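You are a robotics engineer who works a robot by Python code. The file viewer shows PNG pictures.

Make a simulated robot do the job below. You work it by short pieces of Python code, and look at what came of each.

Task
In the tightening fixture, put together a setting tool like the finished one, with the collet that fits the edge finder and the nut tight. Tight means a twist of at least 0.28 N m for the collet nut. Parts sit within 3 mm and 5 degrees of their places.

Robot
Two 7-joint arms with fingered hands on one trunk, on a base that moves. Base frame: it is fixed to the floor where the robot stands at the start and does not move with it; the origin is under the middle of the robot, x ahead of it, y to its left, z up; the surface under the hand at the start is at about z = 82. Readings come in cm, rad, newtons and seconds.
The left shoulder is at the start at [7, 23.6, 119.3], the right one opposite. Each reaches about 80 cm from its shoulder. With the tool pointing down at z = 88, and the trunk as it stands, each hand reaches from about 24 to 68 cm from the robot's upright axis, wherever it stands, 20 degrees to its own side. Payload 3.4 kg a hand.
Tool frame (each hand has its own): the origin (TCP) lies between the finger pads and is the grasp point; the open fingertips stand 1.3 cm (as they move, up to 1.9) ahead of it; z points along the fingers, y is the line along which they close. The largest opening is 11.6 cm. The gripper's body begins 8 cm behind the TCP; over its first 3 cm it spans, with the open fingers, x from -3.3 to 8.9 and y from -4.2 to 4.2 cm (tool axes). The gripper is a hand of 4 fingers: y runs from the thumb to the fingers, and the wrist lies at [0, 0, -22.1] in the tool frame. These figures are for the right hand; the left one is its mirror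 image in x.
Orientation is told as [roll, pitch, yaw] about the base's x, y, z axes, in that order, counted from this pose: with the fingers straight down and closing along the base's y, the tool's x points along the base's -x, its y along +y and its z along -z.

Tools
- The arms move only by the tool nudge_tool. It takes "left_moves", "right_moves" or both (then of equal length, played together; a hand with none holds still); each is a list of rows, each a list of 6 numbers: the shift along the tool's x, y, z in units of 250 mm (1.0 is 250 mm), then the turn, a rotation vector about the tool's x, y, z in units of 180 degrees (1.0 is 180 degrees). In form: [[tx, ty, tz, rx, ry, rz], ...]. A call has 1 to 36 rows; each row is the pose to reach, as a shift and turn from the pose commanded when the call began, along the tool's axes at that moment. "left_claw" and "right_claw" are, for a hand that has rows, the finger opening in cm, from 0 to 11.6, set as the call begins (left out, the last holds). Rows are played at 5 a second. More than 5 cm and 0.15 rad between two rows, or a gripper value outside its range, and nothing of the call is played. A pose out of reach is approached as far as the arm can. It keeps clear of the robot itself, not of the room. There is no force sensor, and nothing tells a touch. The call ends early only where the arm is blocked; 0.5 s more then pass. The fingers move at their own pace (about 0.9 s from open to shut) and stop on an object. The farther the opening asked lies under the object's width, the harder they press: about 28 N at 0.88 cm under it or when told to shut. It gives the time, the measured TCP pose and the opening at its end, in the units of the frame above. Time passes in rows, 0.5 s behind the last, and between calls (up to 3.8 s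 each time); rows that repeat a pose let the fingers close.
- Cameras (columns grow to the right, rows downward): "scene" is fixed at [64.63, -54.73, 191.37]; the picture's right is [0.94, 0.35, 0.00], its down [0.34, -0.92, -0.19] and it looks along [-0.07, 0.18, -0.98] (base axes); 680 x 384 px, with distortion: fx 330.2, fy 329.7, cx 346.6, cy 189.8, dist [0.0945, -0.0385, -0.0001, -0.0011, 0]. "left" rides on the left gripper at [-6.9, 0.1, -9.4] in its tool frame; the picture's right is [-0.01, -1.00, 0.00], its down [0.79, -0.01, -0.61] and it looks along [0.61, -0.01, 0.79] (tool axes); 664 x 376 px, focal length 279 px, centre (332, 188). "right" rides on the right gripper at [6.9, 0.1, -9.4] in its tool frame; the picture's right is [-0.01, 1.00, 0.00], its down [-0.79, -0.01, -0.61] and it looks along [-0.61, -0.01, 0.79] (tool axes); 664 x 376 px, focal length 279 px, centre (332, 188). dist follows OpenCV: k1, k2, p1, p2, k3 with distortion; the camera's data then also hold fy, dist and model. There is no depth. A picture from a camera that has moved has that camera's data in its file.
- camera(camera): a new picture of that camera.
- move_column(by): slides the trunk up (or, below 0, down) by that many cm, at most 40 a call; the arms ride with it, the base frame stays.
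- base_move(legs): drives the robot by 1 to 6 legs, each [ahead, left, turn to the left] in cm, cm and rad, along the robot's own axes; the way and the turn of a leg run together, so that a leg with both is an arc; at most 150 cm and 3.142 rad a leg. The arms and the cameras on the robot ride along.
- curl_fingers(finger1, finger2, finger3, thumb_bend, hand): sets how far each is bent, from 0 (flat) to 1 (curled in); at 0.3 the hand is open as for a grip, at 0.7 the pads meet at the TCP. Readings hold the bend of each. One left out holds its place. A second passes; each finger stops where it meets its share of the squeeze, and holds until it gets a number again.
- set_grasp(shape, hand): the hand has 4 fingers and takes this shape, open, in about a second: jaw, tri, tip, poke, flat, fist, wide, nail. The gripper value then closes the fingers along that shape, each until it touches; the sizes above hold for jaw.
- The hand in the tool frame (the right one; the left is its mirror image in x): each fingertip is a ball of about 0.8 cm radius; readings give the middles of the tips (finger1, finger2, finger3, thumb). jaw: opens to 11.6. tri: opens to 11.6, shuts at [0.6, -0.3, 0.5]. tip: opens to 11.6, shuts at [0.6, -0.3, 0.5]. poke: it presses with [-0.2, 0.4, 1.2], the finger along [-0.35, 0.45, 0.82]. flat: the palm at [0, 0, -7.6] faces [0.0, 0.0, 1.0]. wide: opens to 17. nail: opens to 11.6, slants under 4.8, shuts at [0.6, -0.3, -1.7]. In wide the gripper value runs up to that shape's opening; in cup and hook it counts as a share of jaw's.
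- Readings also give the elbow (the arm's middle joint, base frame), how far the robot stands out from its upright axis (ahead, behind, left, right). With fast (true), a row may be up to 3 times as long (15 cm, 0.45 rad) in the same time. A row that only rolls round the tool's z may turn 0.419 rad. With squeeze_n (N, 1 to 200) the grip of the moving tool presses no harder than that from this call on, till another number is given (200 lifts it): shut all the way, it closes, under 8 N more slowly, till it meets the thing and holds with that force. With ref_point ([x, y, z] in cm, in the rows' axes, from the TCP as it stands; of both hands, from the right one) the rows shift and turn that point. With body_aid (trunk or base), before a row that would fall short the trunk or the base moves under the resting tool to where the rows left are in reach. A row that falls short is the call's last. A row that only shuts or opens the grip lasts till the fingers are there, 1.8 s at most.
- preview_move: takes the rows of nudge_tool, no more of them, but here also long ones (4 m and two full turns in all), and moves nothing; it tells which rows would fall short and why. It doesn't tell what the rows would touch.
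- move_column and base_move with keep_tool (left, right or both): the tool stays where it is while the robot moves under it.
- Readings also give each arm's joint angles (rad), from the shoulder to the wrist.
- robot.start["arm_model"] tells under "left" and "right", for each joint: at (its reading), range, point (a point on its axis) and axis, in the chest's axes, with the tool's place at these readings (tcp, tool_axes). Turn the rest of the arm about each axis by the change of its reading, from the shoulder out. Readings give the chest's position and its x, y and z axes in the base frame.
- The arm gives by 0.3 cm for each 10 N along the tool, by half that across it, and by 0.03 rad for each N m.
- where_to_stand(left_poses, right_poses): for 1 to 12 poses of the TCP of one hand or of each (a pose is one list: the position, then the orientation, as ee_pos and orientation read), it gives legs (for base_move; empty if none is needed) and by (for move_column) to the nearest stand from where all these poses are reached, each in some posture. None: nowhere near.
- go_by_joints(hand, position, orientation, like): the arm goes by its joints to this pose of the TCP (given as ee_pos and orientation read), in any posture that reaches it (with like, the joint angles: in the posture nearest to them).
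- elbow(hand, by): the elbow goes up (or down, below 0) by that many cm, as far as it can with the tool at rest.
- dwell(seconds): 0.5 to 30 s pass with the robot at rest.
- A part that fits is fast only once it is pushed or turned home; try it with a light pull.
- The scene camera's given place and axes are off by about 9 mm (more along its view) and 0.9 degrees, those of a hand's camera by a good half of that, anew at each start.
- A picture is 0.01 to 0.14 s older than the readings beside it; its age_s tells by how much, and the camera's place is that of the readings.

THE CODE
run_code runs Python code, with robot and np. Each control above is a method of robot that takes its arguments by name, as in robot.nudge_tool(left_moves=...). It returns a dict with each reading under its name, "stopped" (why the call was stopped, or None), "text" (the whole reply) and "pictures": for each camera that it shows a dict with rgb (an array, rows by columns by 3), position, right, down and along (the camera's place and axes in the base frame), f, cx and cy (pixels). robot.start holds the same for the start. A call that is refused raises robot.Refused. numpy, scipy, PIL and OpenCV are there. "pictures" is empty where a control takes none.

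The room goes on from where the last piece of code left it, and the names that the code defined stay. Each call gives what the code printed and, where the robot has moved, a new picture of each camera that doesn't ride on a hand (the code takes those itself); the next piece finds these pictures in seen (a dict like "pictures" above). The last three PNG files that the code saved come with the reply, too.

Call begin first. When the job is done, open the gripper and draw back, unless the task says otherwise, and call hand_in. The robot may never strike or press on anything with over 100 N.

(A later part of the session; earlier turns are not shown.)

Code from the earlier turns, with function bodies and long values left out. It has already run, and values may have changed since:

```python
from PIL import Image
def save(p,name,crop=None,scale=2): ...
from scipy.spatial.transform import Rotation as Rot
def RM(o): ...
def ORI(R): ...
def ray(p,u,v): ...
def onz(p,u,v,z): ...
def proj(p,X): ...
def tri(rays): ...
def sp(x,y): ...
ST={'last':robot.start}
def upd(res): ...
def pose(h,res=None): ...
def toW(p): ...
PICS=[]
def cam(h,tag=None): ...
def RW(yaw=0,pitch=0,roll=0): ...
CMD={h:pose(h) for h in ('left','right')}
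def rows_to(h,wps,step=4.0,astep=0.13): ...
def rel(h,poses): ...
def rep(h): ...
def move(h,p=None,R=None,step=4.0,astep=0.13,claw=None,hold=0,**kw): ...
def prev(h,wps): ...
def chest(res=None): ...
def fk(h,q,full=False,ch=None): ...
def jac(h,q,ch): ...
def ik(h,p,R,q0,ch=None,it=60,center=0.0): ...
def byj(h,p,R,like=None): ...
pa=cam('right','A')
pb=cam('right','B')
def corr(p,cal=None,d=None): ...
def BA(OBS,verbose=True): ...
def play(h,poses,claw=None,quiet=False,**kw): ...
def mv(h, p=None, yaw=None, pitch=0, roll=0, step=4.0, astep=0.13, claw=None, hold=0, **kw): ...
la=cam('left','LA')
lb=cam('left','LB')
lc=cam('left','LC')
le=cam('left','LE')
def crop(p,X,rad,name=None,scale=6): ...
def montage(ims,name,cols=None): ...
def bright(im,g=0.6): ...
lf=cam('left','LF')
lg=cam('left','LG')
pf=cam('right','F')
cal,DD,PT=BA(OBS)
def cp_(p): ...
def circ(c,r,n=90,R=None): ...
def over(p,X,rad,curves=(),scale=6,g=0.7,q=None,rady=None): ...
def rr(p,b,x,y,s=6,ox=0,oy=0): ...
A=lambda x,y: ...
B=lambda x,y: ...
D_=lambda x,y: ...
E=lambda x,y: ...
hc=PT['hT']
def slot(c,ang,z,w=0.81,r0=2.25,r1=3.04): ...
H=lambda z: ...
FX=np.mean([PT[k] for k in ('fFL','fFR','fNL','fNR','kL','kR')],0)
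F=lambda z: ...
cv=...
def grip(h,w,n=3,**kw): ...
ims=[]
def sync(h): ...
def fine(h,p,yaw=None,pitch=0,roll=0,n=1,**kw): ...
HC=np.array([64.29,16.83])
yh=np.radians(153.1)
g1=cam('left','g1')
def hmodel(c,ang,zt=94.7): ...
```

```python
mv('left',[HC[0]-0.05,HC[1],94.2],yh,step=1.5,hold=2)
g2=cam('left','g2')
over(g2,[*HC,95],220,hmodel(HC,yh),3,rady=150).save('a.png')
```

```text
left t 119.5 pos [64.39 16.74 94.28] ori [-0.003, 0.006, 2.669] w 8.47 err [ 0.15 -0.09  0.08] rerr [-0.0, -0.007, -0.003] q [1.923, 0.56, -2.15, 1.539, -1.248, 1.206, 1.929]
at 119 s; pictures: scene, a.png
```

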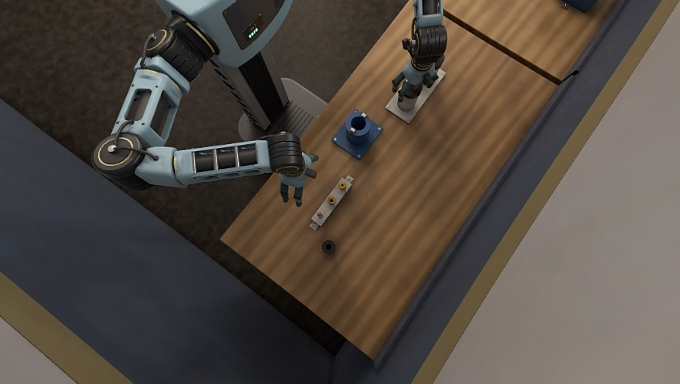

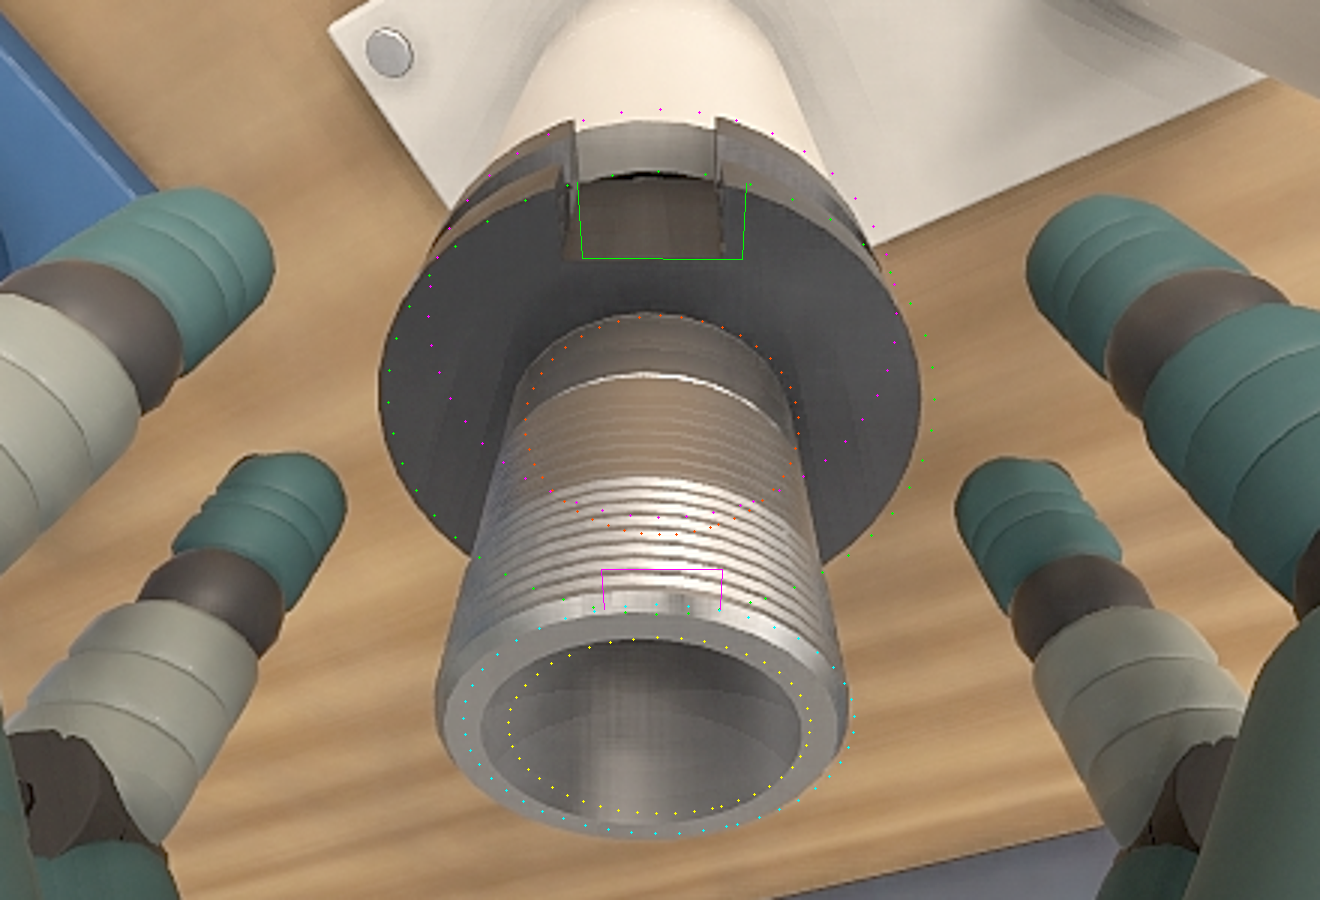

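```python
grip('left',6.0,3)
grip('left',0,5,squeeze_n=35); rep('left')
g3=cam('left','g3')
mv('left',CMD['left'][0]+[0,0,1.2],step=0.4,hold=2); print(ST['last']['left_fingertips'])
g4=cam('left','g4')
montage([Image.fromarray(g['rgb']) .resize((1162,658),Image.BICUBIC) for g in (g3,g4)],'a.png',1)
```

```text
left claw 6.0 -> 5.96 [0.49, 0.49, 0.49, 0.49] [[-1.9, 3.73, 0.43], [1.88, 3.8, 0.38], [1.84, -3.85, 0.32], [-1.88, -3.82, 0.51]]
left claw 0 -> 4.61 [0.54, 0.55, 0.54, 0.53] [[-1.93, 3.09, 0.51], [1.91, 3.19, 0.54], [1.96, -3.12, 0.36], [-1.99, -2.95, 0.45]]
left t 122.5 pos [64.4  16.77 94.23] ori [0.0, 0.01, 2.667] w 4.61 err [ 0.16 -0.06  0.03] rerr [-0.005, -0.009, -0.005] q [1.923, 0.564, -2.15, 1.541, -1.248, 1.203, 1.925]
left t 124.0 pos [64.35 16.88 95.34] ori [-0.003, 0.005, 2.667] w 4.61 err [ 0.11  0.05 -0.06] rerr [0.0, -0.006, -0.005] q [1.948, 0.569, -2.14, 1.55, -1.237, 1.23, 1.929]
[[-1.93, 3.09, 0.51], [1.91, 3.19, 0.54], [1.96, -3.12, 0.36], [-1.99, -2.95, 0.45]]
at 124 s; pictures: scene, a.png
```

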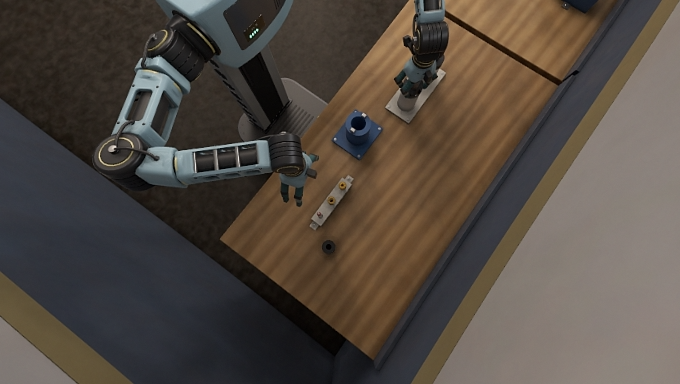

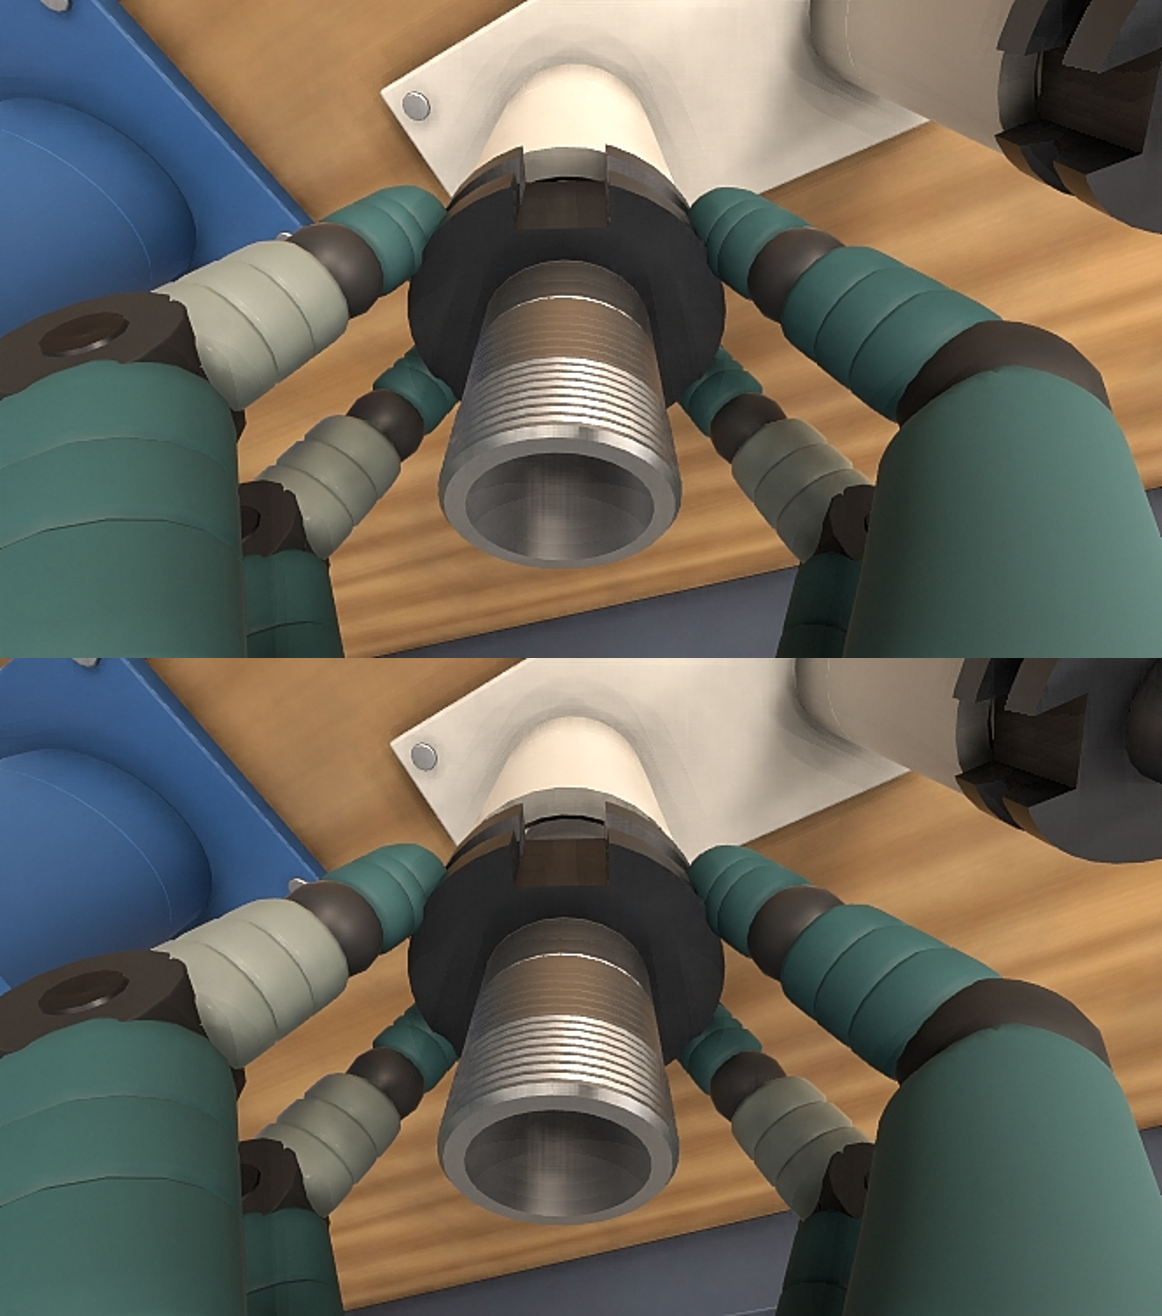

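```python
mv('right',[56,-20,102],np.pi/2,pitch=-0.6,hold=1)
mv('left',CMD['left'][0]*[1,1,0]+[0,0,107.5],step=1.2,hold=2)
o1=cam('right','o1');g5=cam('left','g5')
save(o1,'a.png');save(g5,'b.png')
```

```text
right t 127.3 pos [ 56.11 -20.01 101.99] ori [0.002, -0.604, 1.566] w 11.57 err [ 0.11 -0.01 -0.01] rerr [0.004, 0.002, -0.004] q [1.772, 1.271, -1.78, 1.934, -1.016, 1.182, 0.548]
left t 131.5 pos [ 64.37  16.82 107.58] ori [-0.003, 0.005, 2.667] w 4.59 err [ 0.13 -0.01  0.08] rerr [0.0, -0.006, -0.005] q [2.112, 0.578, -2.025, 1.491, -1.121, 1.475, 1.883]
at 132 s; pictures: scene, a.png, b.png
```

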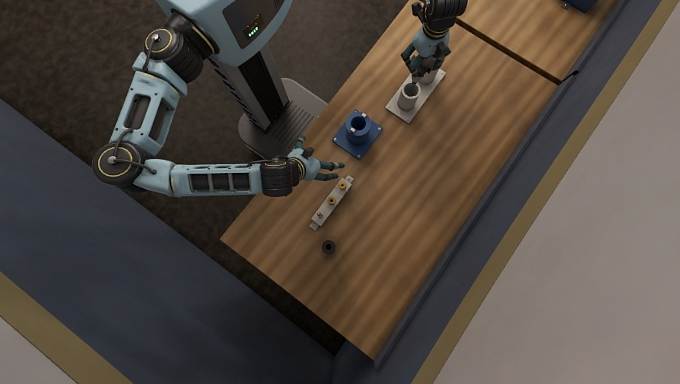

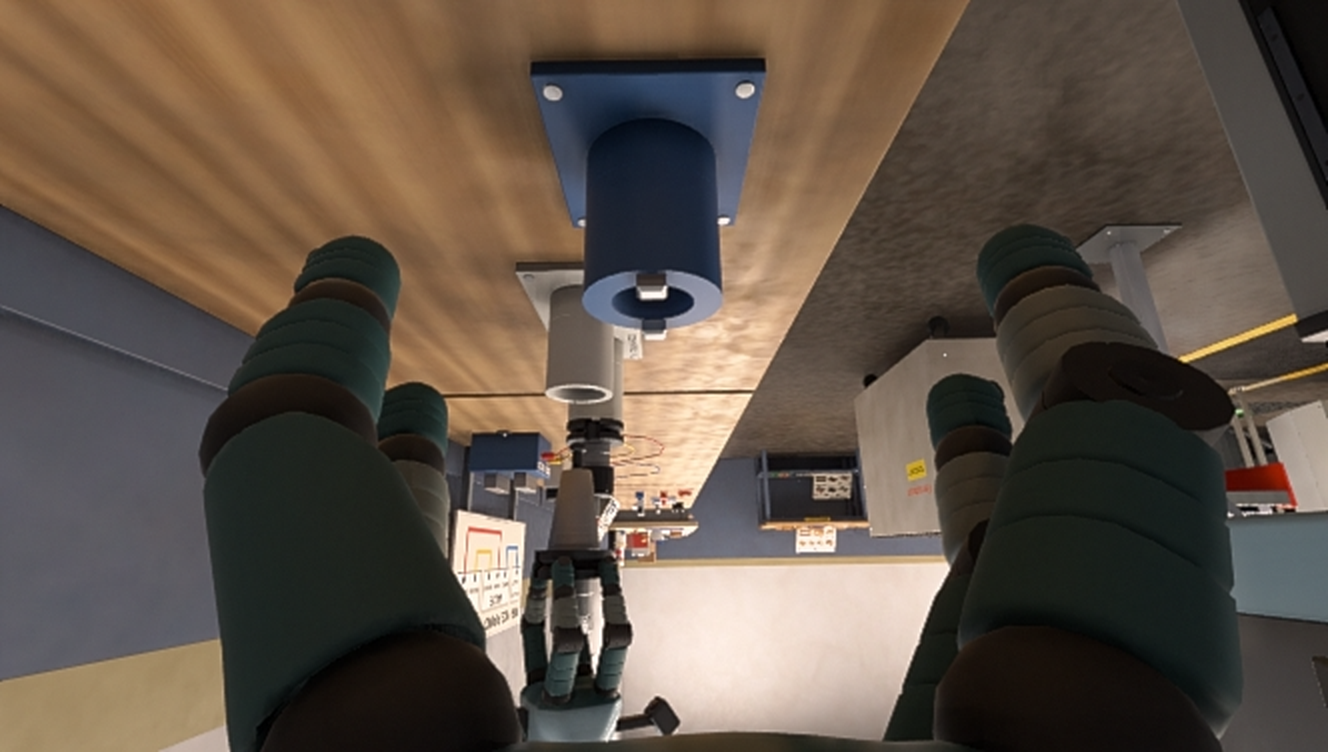

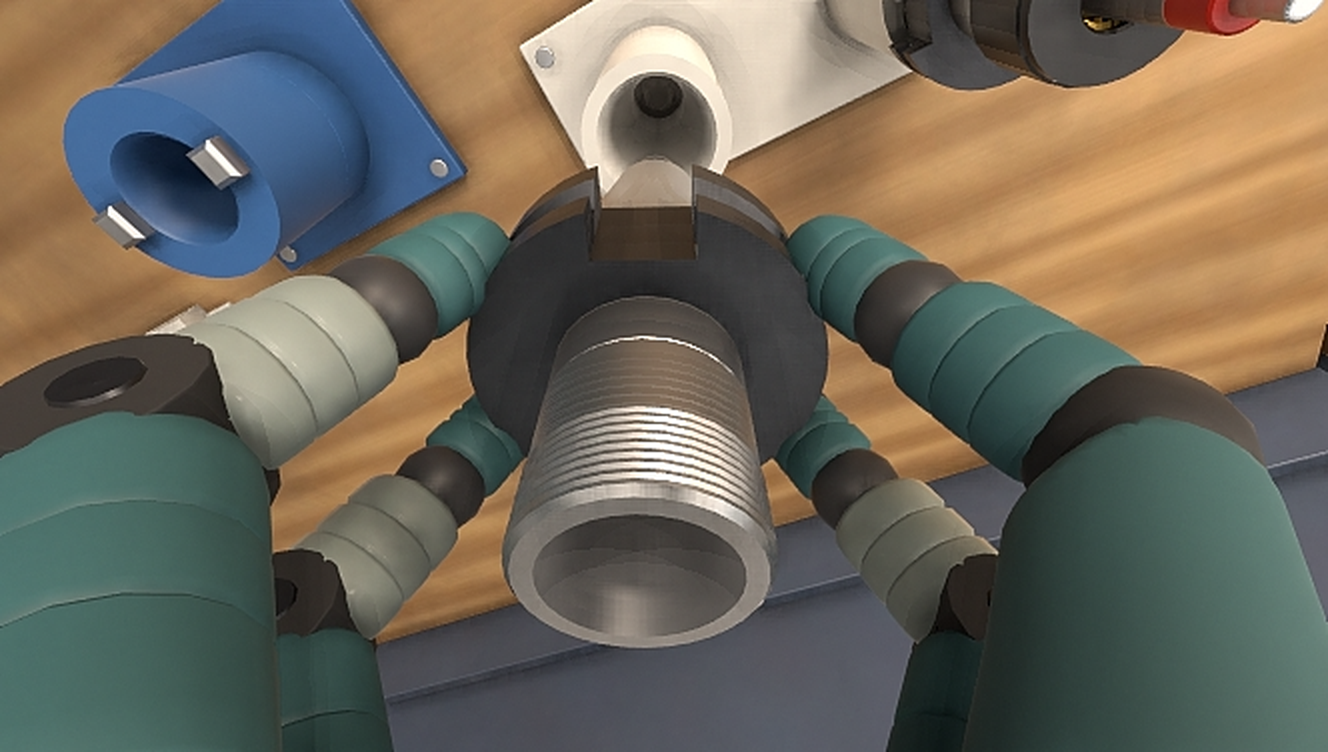

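```python
FC=np.array([57.19,-2.07]); yf=np.radians(89.6)
mv('left',[FC[0]-0.1,FC[1]+0.05,106],yf,step=2,astep=0.09,hold=1)
mv('left',[FC[0]-0.1,FC[1]+0.05,101.5],yf,step=1.2,hold=2)
o2=cam('right','o2');g6=cam('left','g6')
def fmodel():
    F=lambda z:[FC[0],FC[1],z]
    return [circ(F(92.5),3.95),circ(F(92.5),2.3)]+slot(FC,yf,93.3,0.55,2.5,3.45)
over(o2,[*FC,97],110,fmodel()+[np.array([[*FC,92.5],[*FC,108]])],5).rotate(180).save('a.png');save(g6,'b.png')
```

```text
left t 136.0 pos [ 57.3   -1.97 105.98] ori [-0.004, 0.002, 1.561] w 4.59 err [ 0.21  0.05 -0.02] rerr [-0.002, -0.004, -0.003] q [2.002, 0.183, -1.813, 1.496, -1.14, 1.45, 1.225]
left t 137.9 pos [ 57.11  -2.09 101.43] ori [-0.004, 0.002, 1.561] w 4.59 err [ 0.02 -0.07 -0.07] rerr [-0.002, -0.004, -0.003] q [1.946, 0.173, -1.881, 1.532, -1.19, 1.354, 1.25]
at 138 s; pictures: scene, a.png, b.png
```

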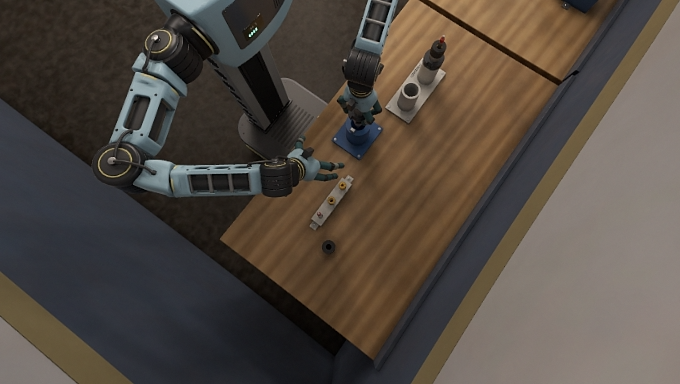

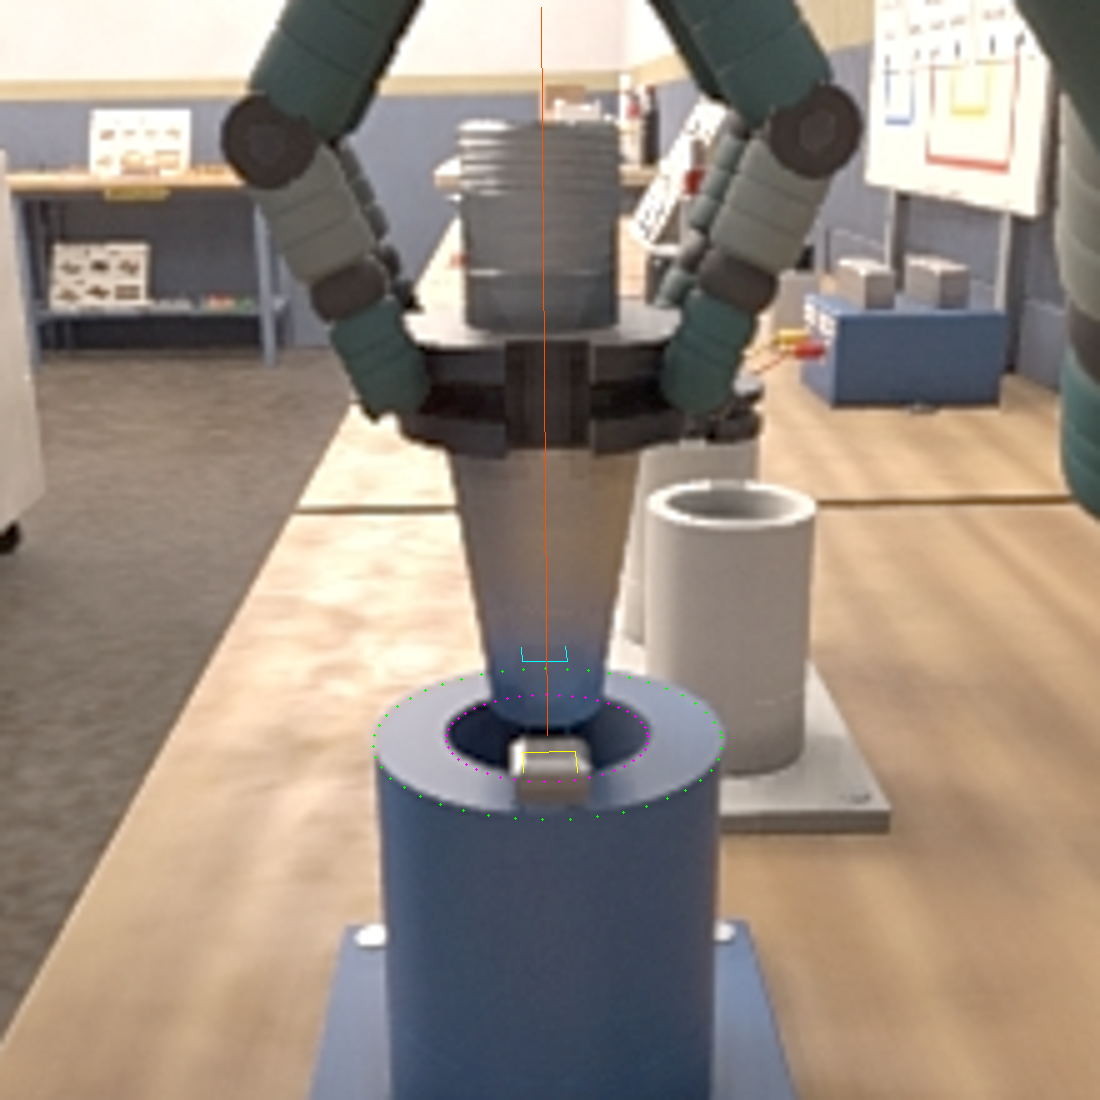

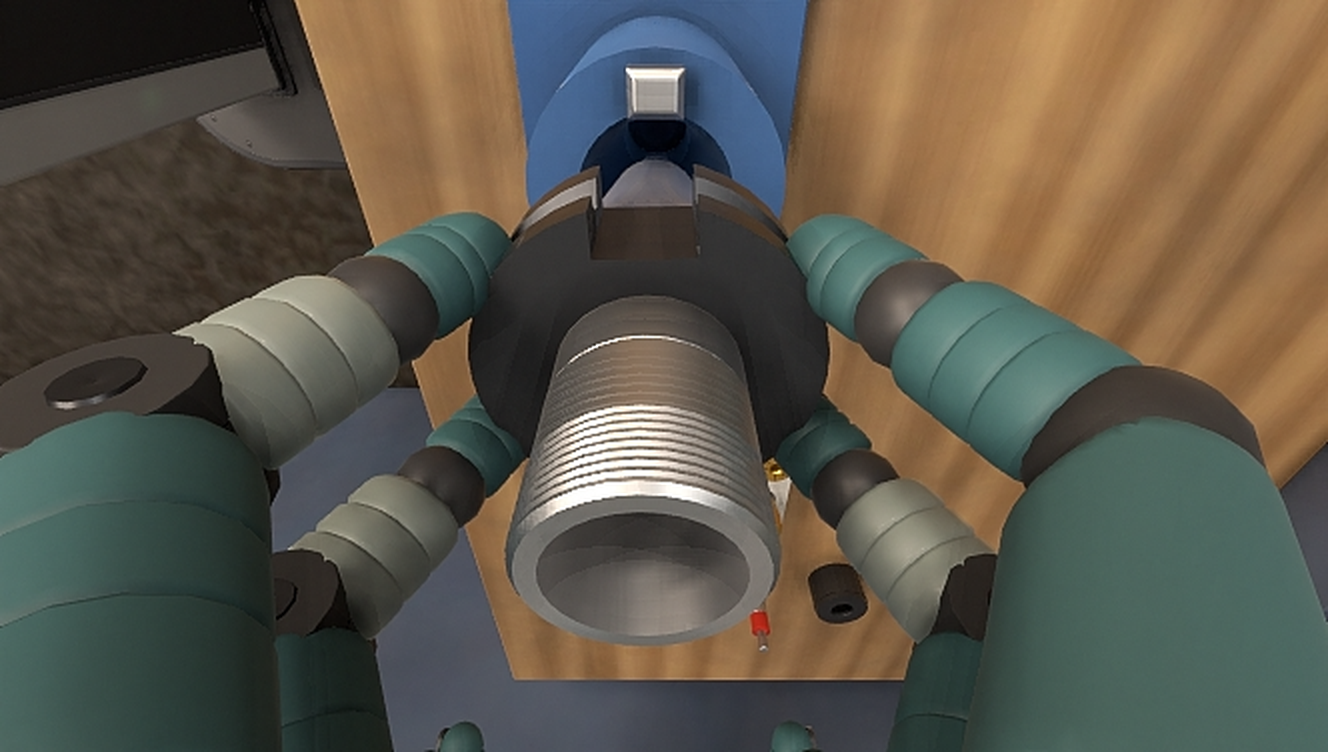

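```python
mv('left',[FC[0]-0.08,FC[1]+0.05,95.3],yf,step=0.8,hold=2)
o3=cam('right','o3');g7=cam('left','g7')
over(o3,[*FC,95],70,[],7).rotate(180).save('a.png');save(g7,'b.png')
```

```text
left t 140.6 pos [57.29 -2.14 95.41] ori [-0.004, 0.002, 1.561] w 4.59 err [ 0.18 -0.12  0.11] rerr [-0.002, -0.004, -0.003] q [1.85, 0.152, -1.953, 1.532, -1.274, 1.25, 1.271]
at 141 s; pictures: scene, a.png, b.png
```

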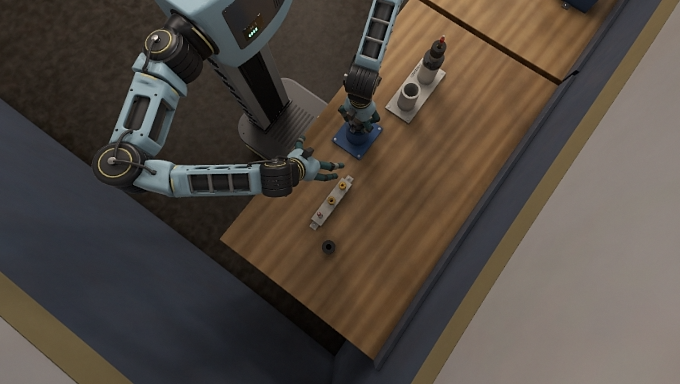

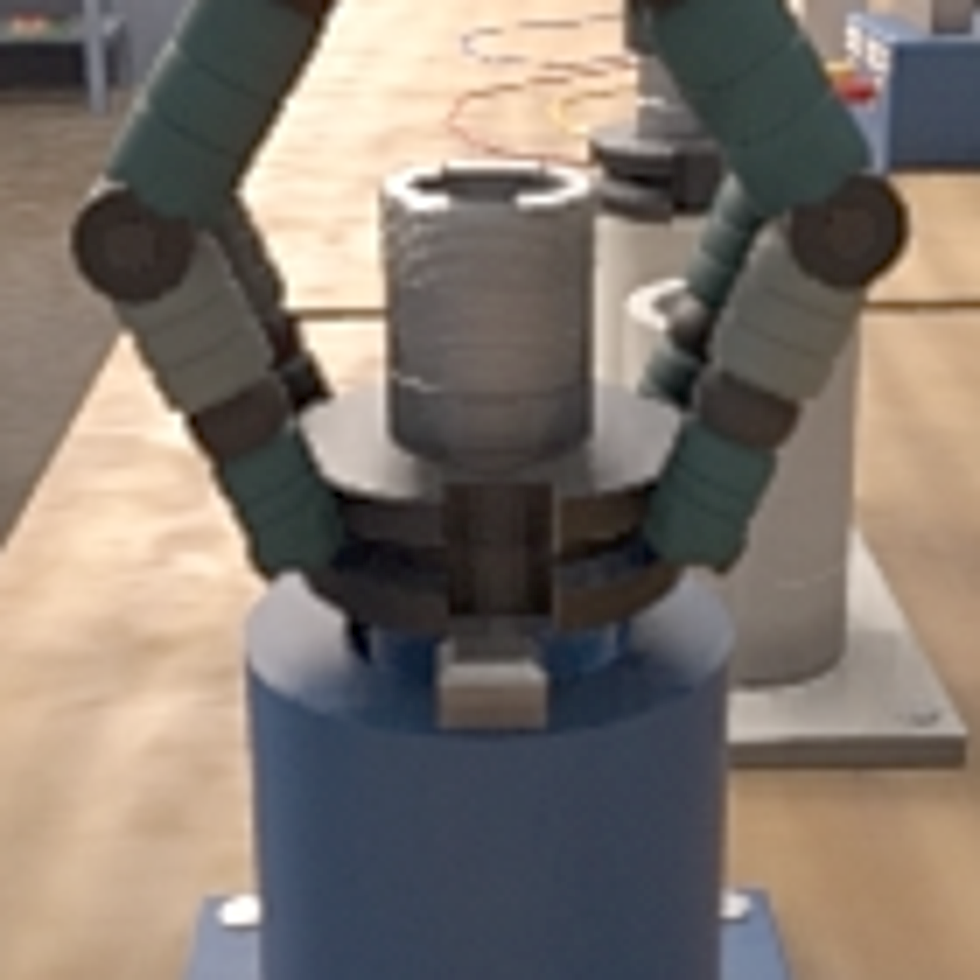

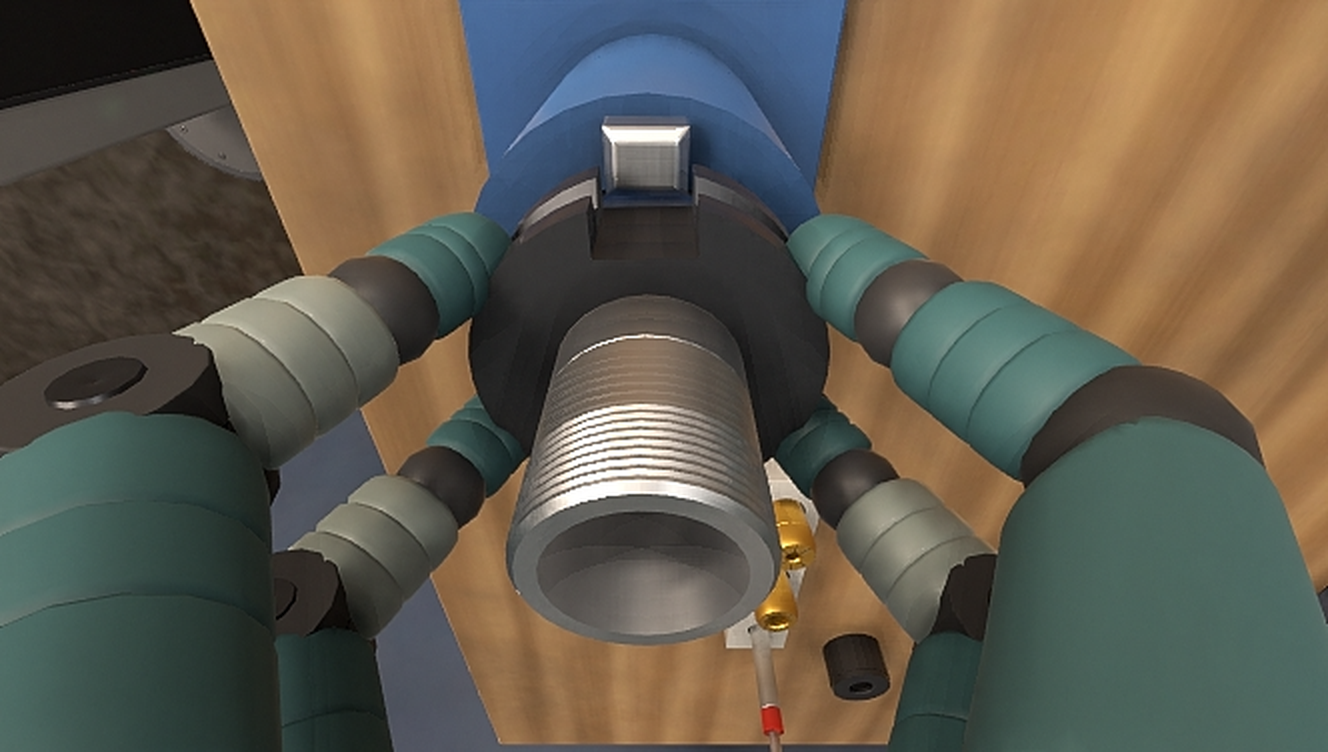

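```python
mv('left',[FC[0]-0.13,FC[1]+0.07,95.2],yf-0.012,step=0.8,hold=1)
mv('left',[FC[0]-0.13,FC[1]+0.07,94.0],step=0.3,hold=2)
o3=cam('right','o3');g7=cam('left','g7')
over(o3,[*FC,95],70,[],7).rotate(180).save('a.png');save(g7,'b.png')
```

```text
left t 141.7 pos [57.23 -2.11 95.18] ori [-0.002, 0.0, 1.554] w 4.59 err [ 0.17 -0.11 -0.02] rerr [-0.0, -0.002, 0.002] q [1.847, 0.15, -1.955, 1.531, -1.276, 1.25, 1.262]
left t 143.6 pos [57.16 -2.03 94.21] ori [-0.003, 0.001, 1.552] w 4.59 err [ 0.1  -0.03  0.21] rerr [-0.001, -0.003, 0.0] q [1.829, 0.148, -1.967, 1.531, -1.292, 1.232, 1.262]
at 144 s; pictures: scene, a.png, b.png
```

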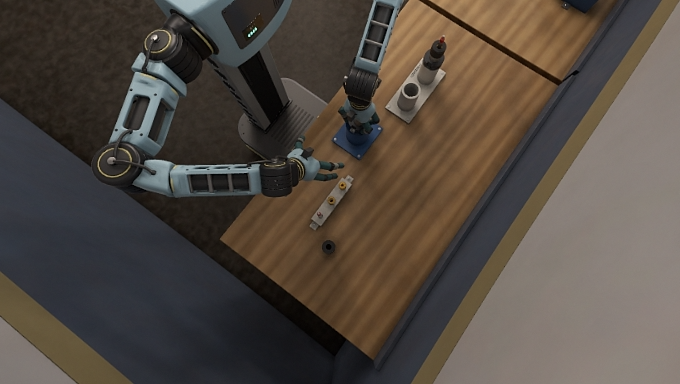

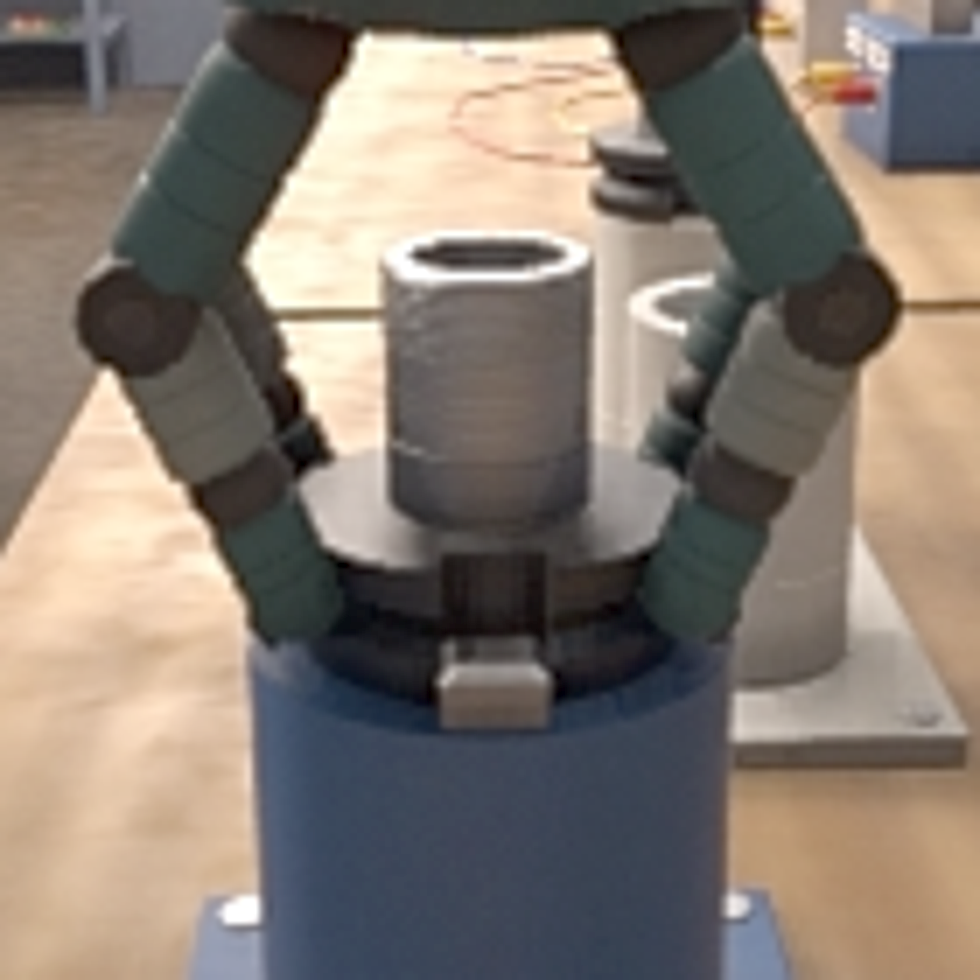

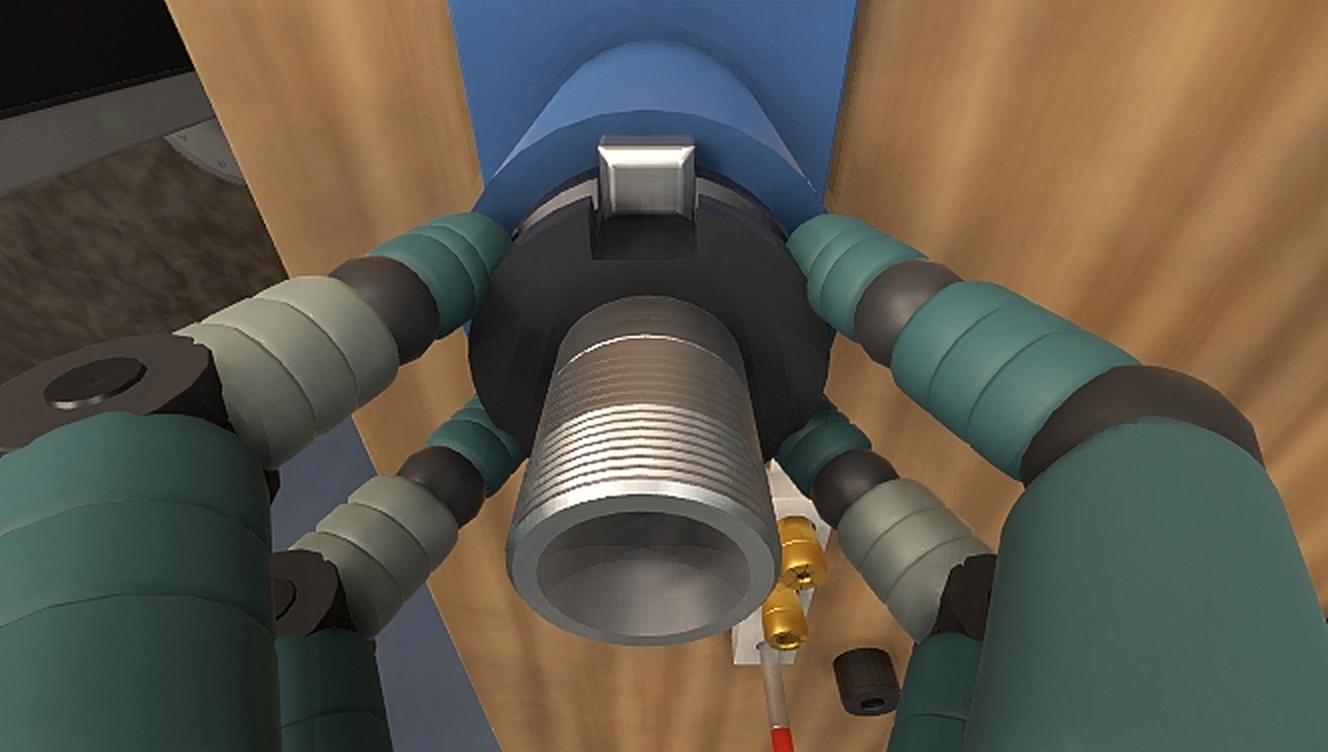

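```python
mv('left',[FC[0]-0.13,FC[1]+0.07,93.65],step=0.2,hold=2)
o4=cam('right','o4')
mv('left',[FC[0]-0.13,FC[1]+0.07,94.0],step=0.2,hold=0)
grip('left',8.0,4)
o5=cam('right','o5')
mv('left',[FC[0]-0.13,FC[1]+0.07,104],step=2,hold=2)
o6=cam('right','o6'); g8=cam('left','g8')
montage([over(o,[*FC,95],50,[],5).rotate(180) for o in (o3,o4,o5,o6)],'a.png',2)
over(g8,[*FC,96],100,hmodel(FC,yf,94.6),5).save('b.png')
```

```text
left t 145.1 pos [57.15 -2.03 94.18] ori [-0.003, 0.001, 1.552] w 4.59 err [ 0.09 -0.03  0.53] rerr [-0.001, -0.003, 0.0] q [1.826, 0.148, -1.967, 1.525, -1.292, 1.23, 1.26]
left t 146.2 pos [57.14 -2.03 94.19] ori [-0.003, 0.001, 1.552] w 4.59 err [ 0.08 -0.03  0.19] rerr [-0.001, -0.003, 0.0] q [1.829, 0.148, -1.967, 1.532, -1.293, 1.232, 1.265]
left claw 8.0 -> 8.05 [0.42, 0.42, 0.42, 0.42] [[-1.83, 4.84, 0.52], [1.91, 4.81, 0.5], [1.9, -4.9, 0.46], [-1.8, -4.82, 0.54]]
left t 150.3 pos [ 57.09  -1.98 104.07] ori [-0.004, 0.0, 1.554] w 8.05 err [0.03 0.02 0.07] rerr [-0.0, -0.004, 0.002] q [1.97, 0.185, -1.836, 1.515, -1.169, 1.415, 1.229]
at 150 s; pictures: scene, a.png, b.png
```

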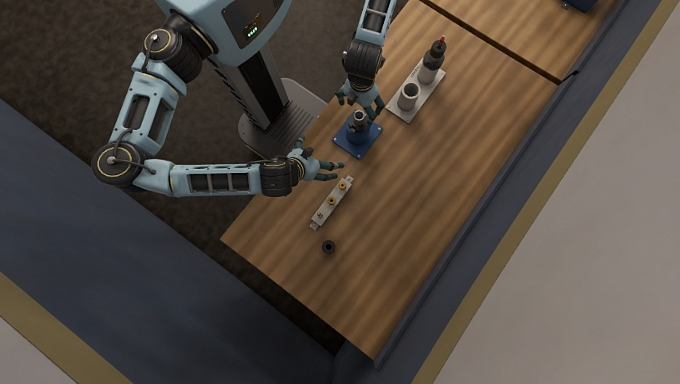

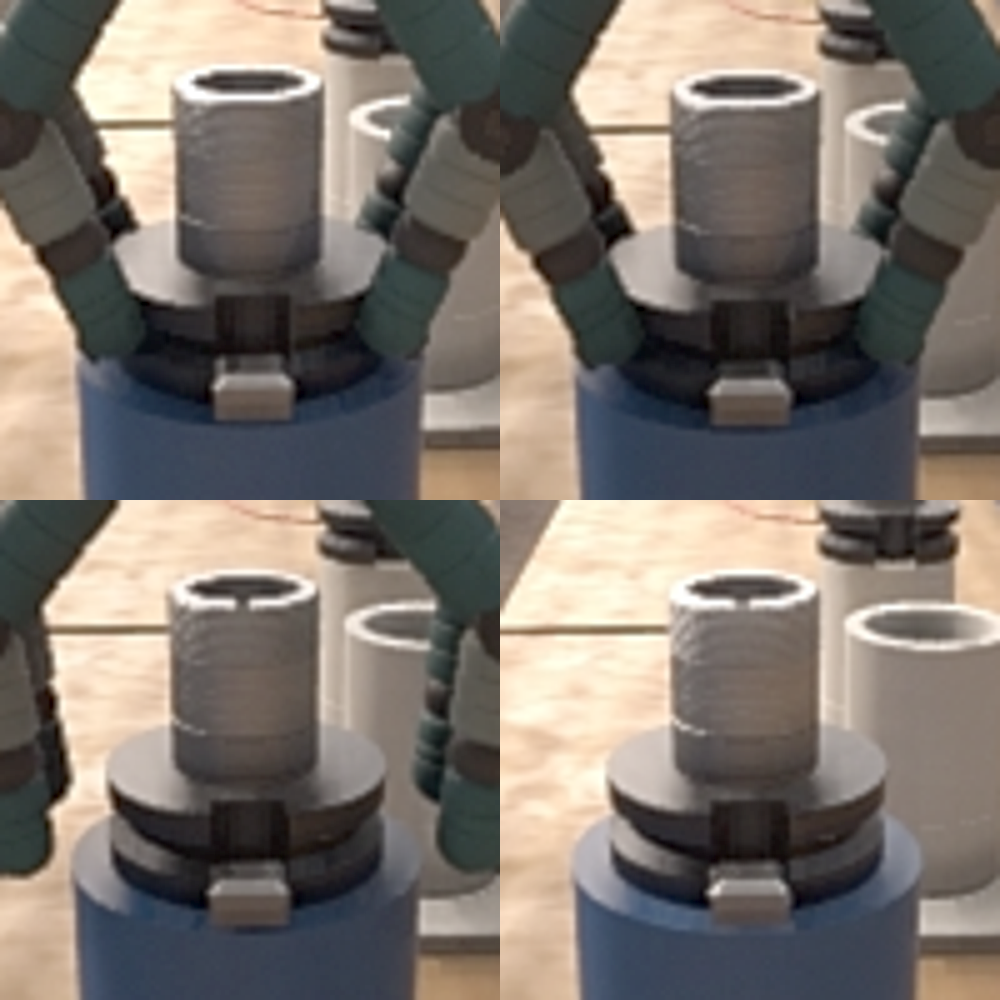

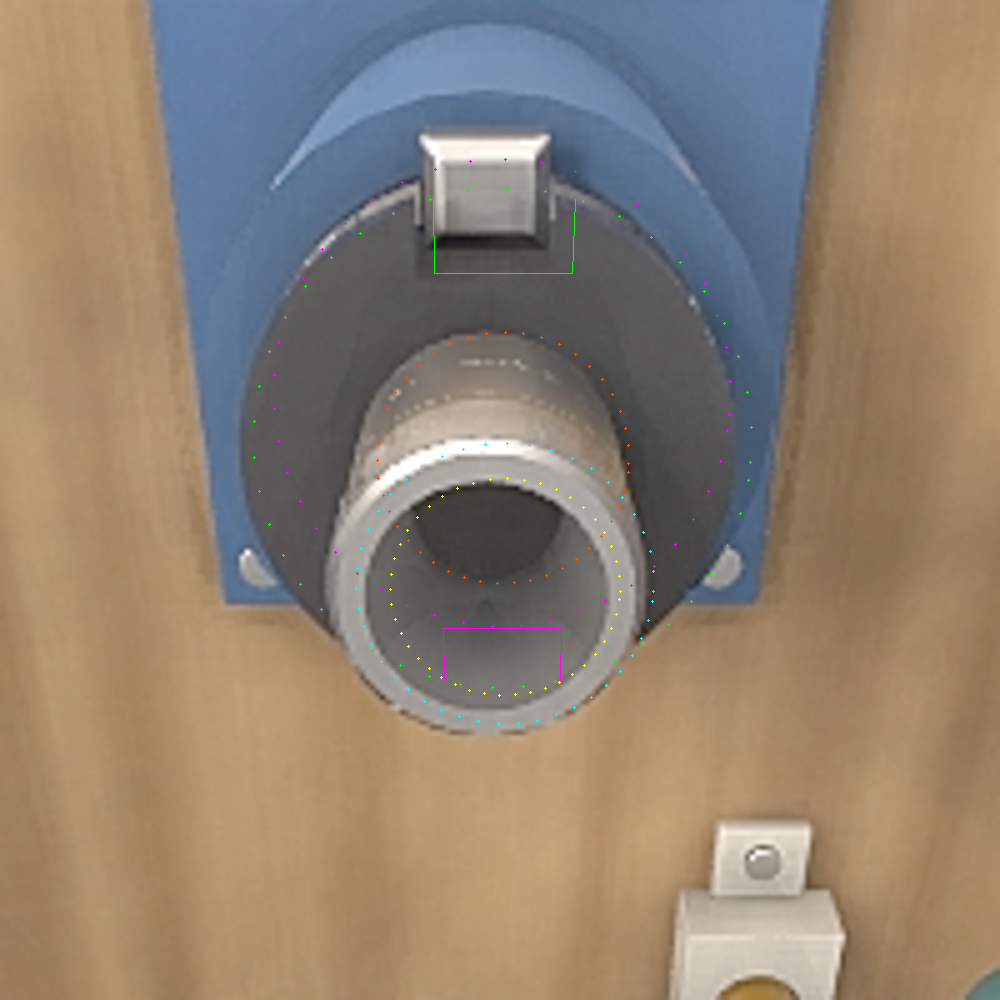

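```python
mv('left',[55,14,108],np.pi/2,claw=11.6)
C1=np.array([64.02,-26.1])
def tcp_for(P,yaw,off=(1.9,0,0.45)): return np.array(P,float)-RW(yaw)@np.array(off)
yc=np.pi/2
mv('right',[58,-24,103],yc,pitch=0,claw=4.2)
fine('right',tcp_for([*C1,93.5],yc),yc)
k1=cam('right','k1')
def cmodel(c,zt=86.82):
    H=lambda z:[c[0],c[1],z]
    return [circ(H(zt),0.7),circ(H(zt),1.07),circ(H(zt-.3),1.2),circ(H(zt-1.3),1.2),circ(H(84.2),1.05)]
montage([over(k1,[*C1,86.3],40,cmodel(C1),8),over(pf,[*C1,86],40,cmodel(C1),8)],'a.png');save(k1,'b.png')
```

```text
left t 151.9 pos [ 54.96  13.84 107.96] ori [-0.007, 0.003, 1.57] w 11.6 err [-0.04 -0.16 -0.04] rerr [-0.003, -0.007, -0.001] q [2.122, 0.728, -1.873, 1.904, -1.171, 1.511, 1.1]
right t 153.5 pos [ 57.84 -24.05 103.16] ori [-0.002, -0.003, 1.57] w 3.74 err [-0.16 -0.05  0.16] rerr [0.003, -0.002, -0.001] q [1.946, 0.995, -1.854, 1.876, -1.37, 1.541, 0.852]
right t 156.0 pos [ 63.96 -24.24  93.92] ori [0.0, -0.001, 1.57] w 4.24 err [-0.06 -0.04 -0.03] rerr [0.001, -0.0, -0.001] q [1.731, 0.827, -1.902, 1.581, -1.466, 1.356, 0.728]
at 156 s; pictures: scene, a.png, b.png
```

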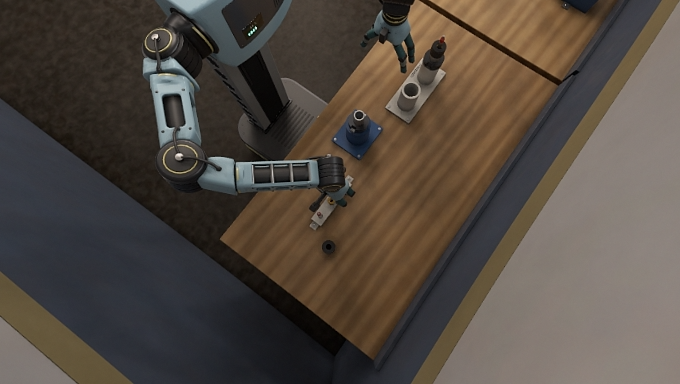

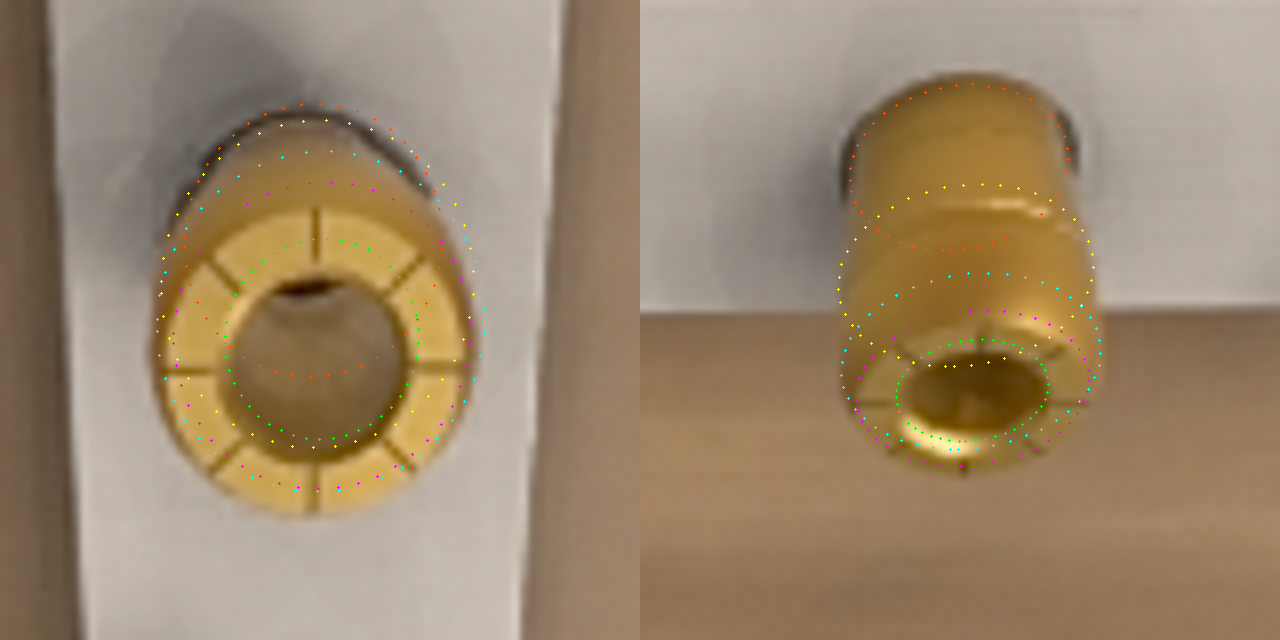

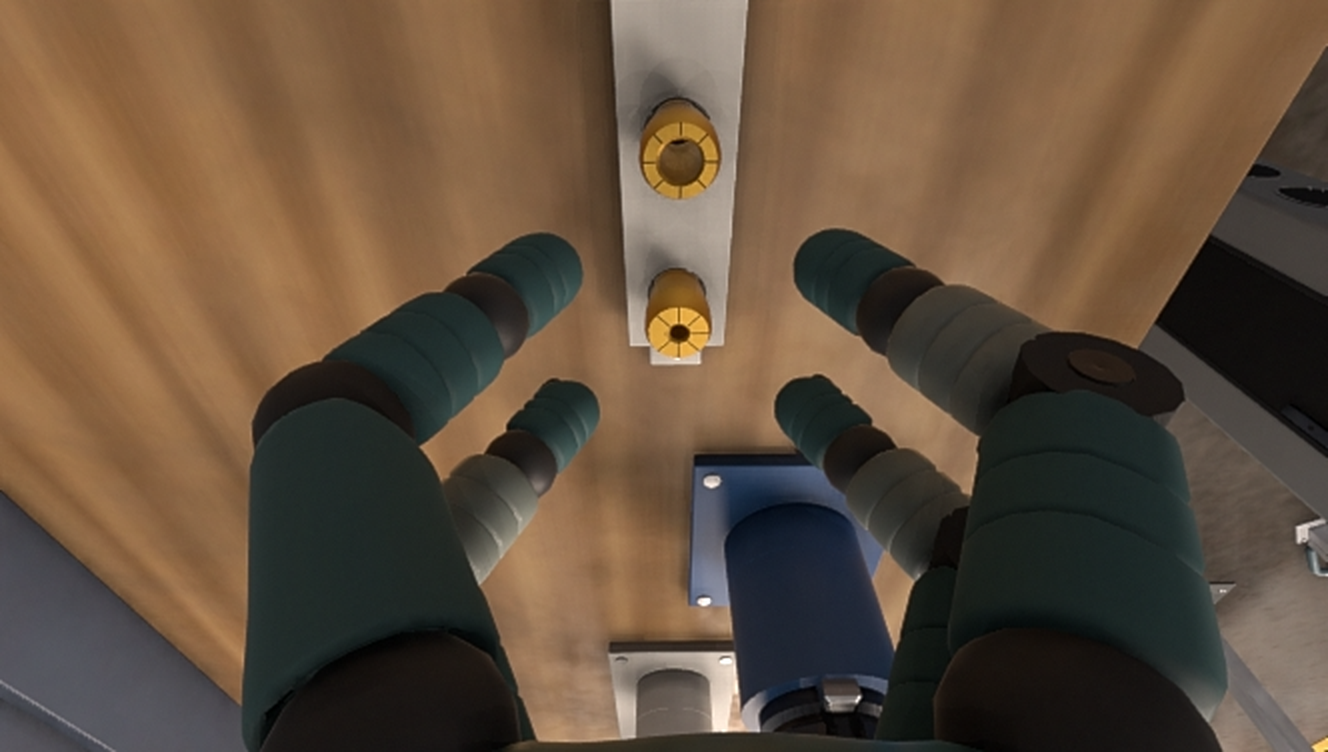

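```python
def toolcam(h):
    os_=[];Cs=[]
    for p in PICS:
        if p['hand']==h:
            q=corr(p); os_.append(p['R'].T@(q['position']-p['tcp'])); Cs.append(p['R'].T@np.stack([q['right'],q['down'],q['along']],1)); f=q['f']
    C=Rot.from_matrix(np.array(Cs)).mean().as_matrix()
    print(h,np.mean(os_,0),np.std(os_,0))
    return dict(position=np.mean(os_,0),right=C[:,0],down=C[:,1],along=C[:,2],f=f,cx=332.,cy=188.)
TC={h:toolcam(h) for h in ('left','right')}
def ball(q,c,r=0.8,n=60):
    d=np.array(c)-q['position'];D=np.linalg.norm(d);d=d/D;a=np.cross(d,[0,1,0.3]);a/=np.linalg.norm(a);b=np.cross(d,a)
    t=np.linspace(0,2*np.pi,n);rr_=r*np.sqrt(1-r*r/D/D)
    return np.array(c)-d*r*r/D+rr_*(np.outer(np.cos(t),a)+np.outer(np.sin(t),b))
tips=ST['last']['right_fingertips'];print(tips)
w=ST['last']['right_width']/2+.8
over(k1,[0,0,0.5],110,[ball(TC['right'],[x,y,0.45]) for x in (1.9,-1.9) for y in (w,-w)],6,q=TC['right'],rady=80).save('a.png')
im=over(k1,[*C1,86.3],40,[],8);b=im.info['b']
X=onz(corr(k1),b[0]+315/8,b[1]+369/8,86.82);print(X,k1['R'].T@(X-k1['tcp']))
```

```text
left [-5.93 -0.16 -8.27] [0.08 0.11 0.07]
right [ 6.76 -0.41 -9.57] [0.14 0.07 0.07]
[[1.92, 2.93, 0.4], [-1.94, 2.9, 0.36], [-1.92, -2.83, 0.43], [1.87, -2.92, 0.56]]
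[ 64.07 -25.91  86.82] [ 1.68 -0.11  7.1 ]
at 156 s; pictures: a.png
```

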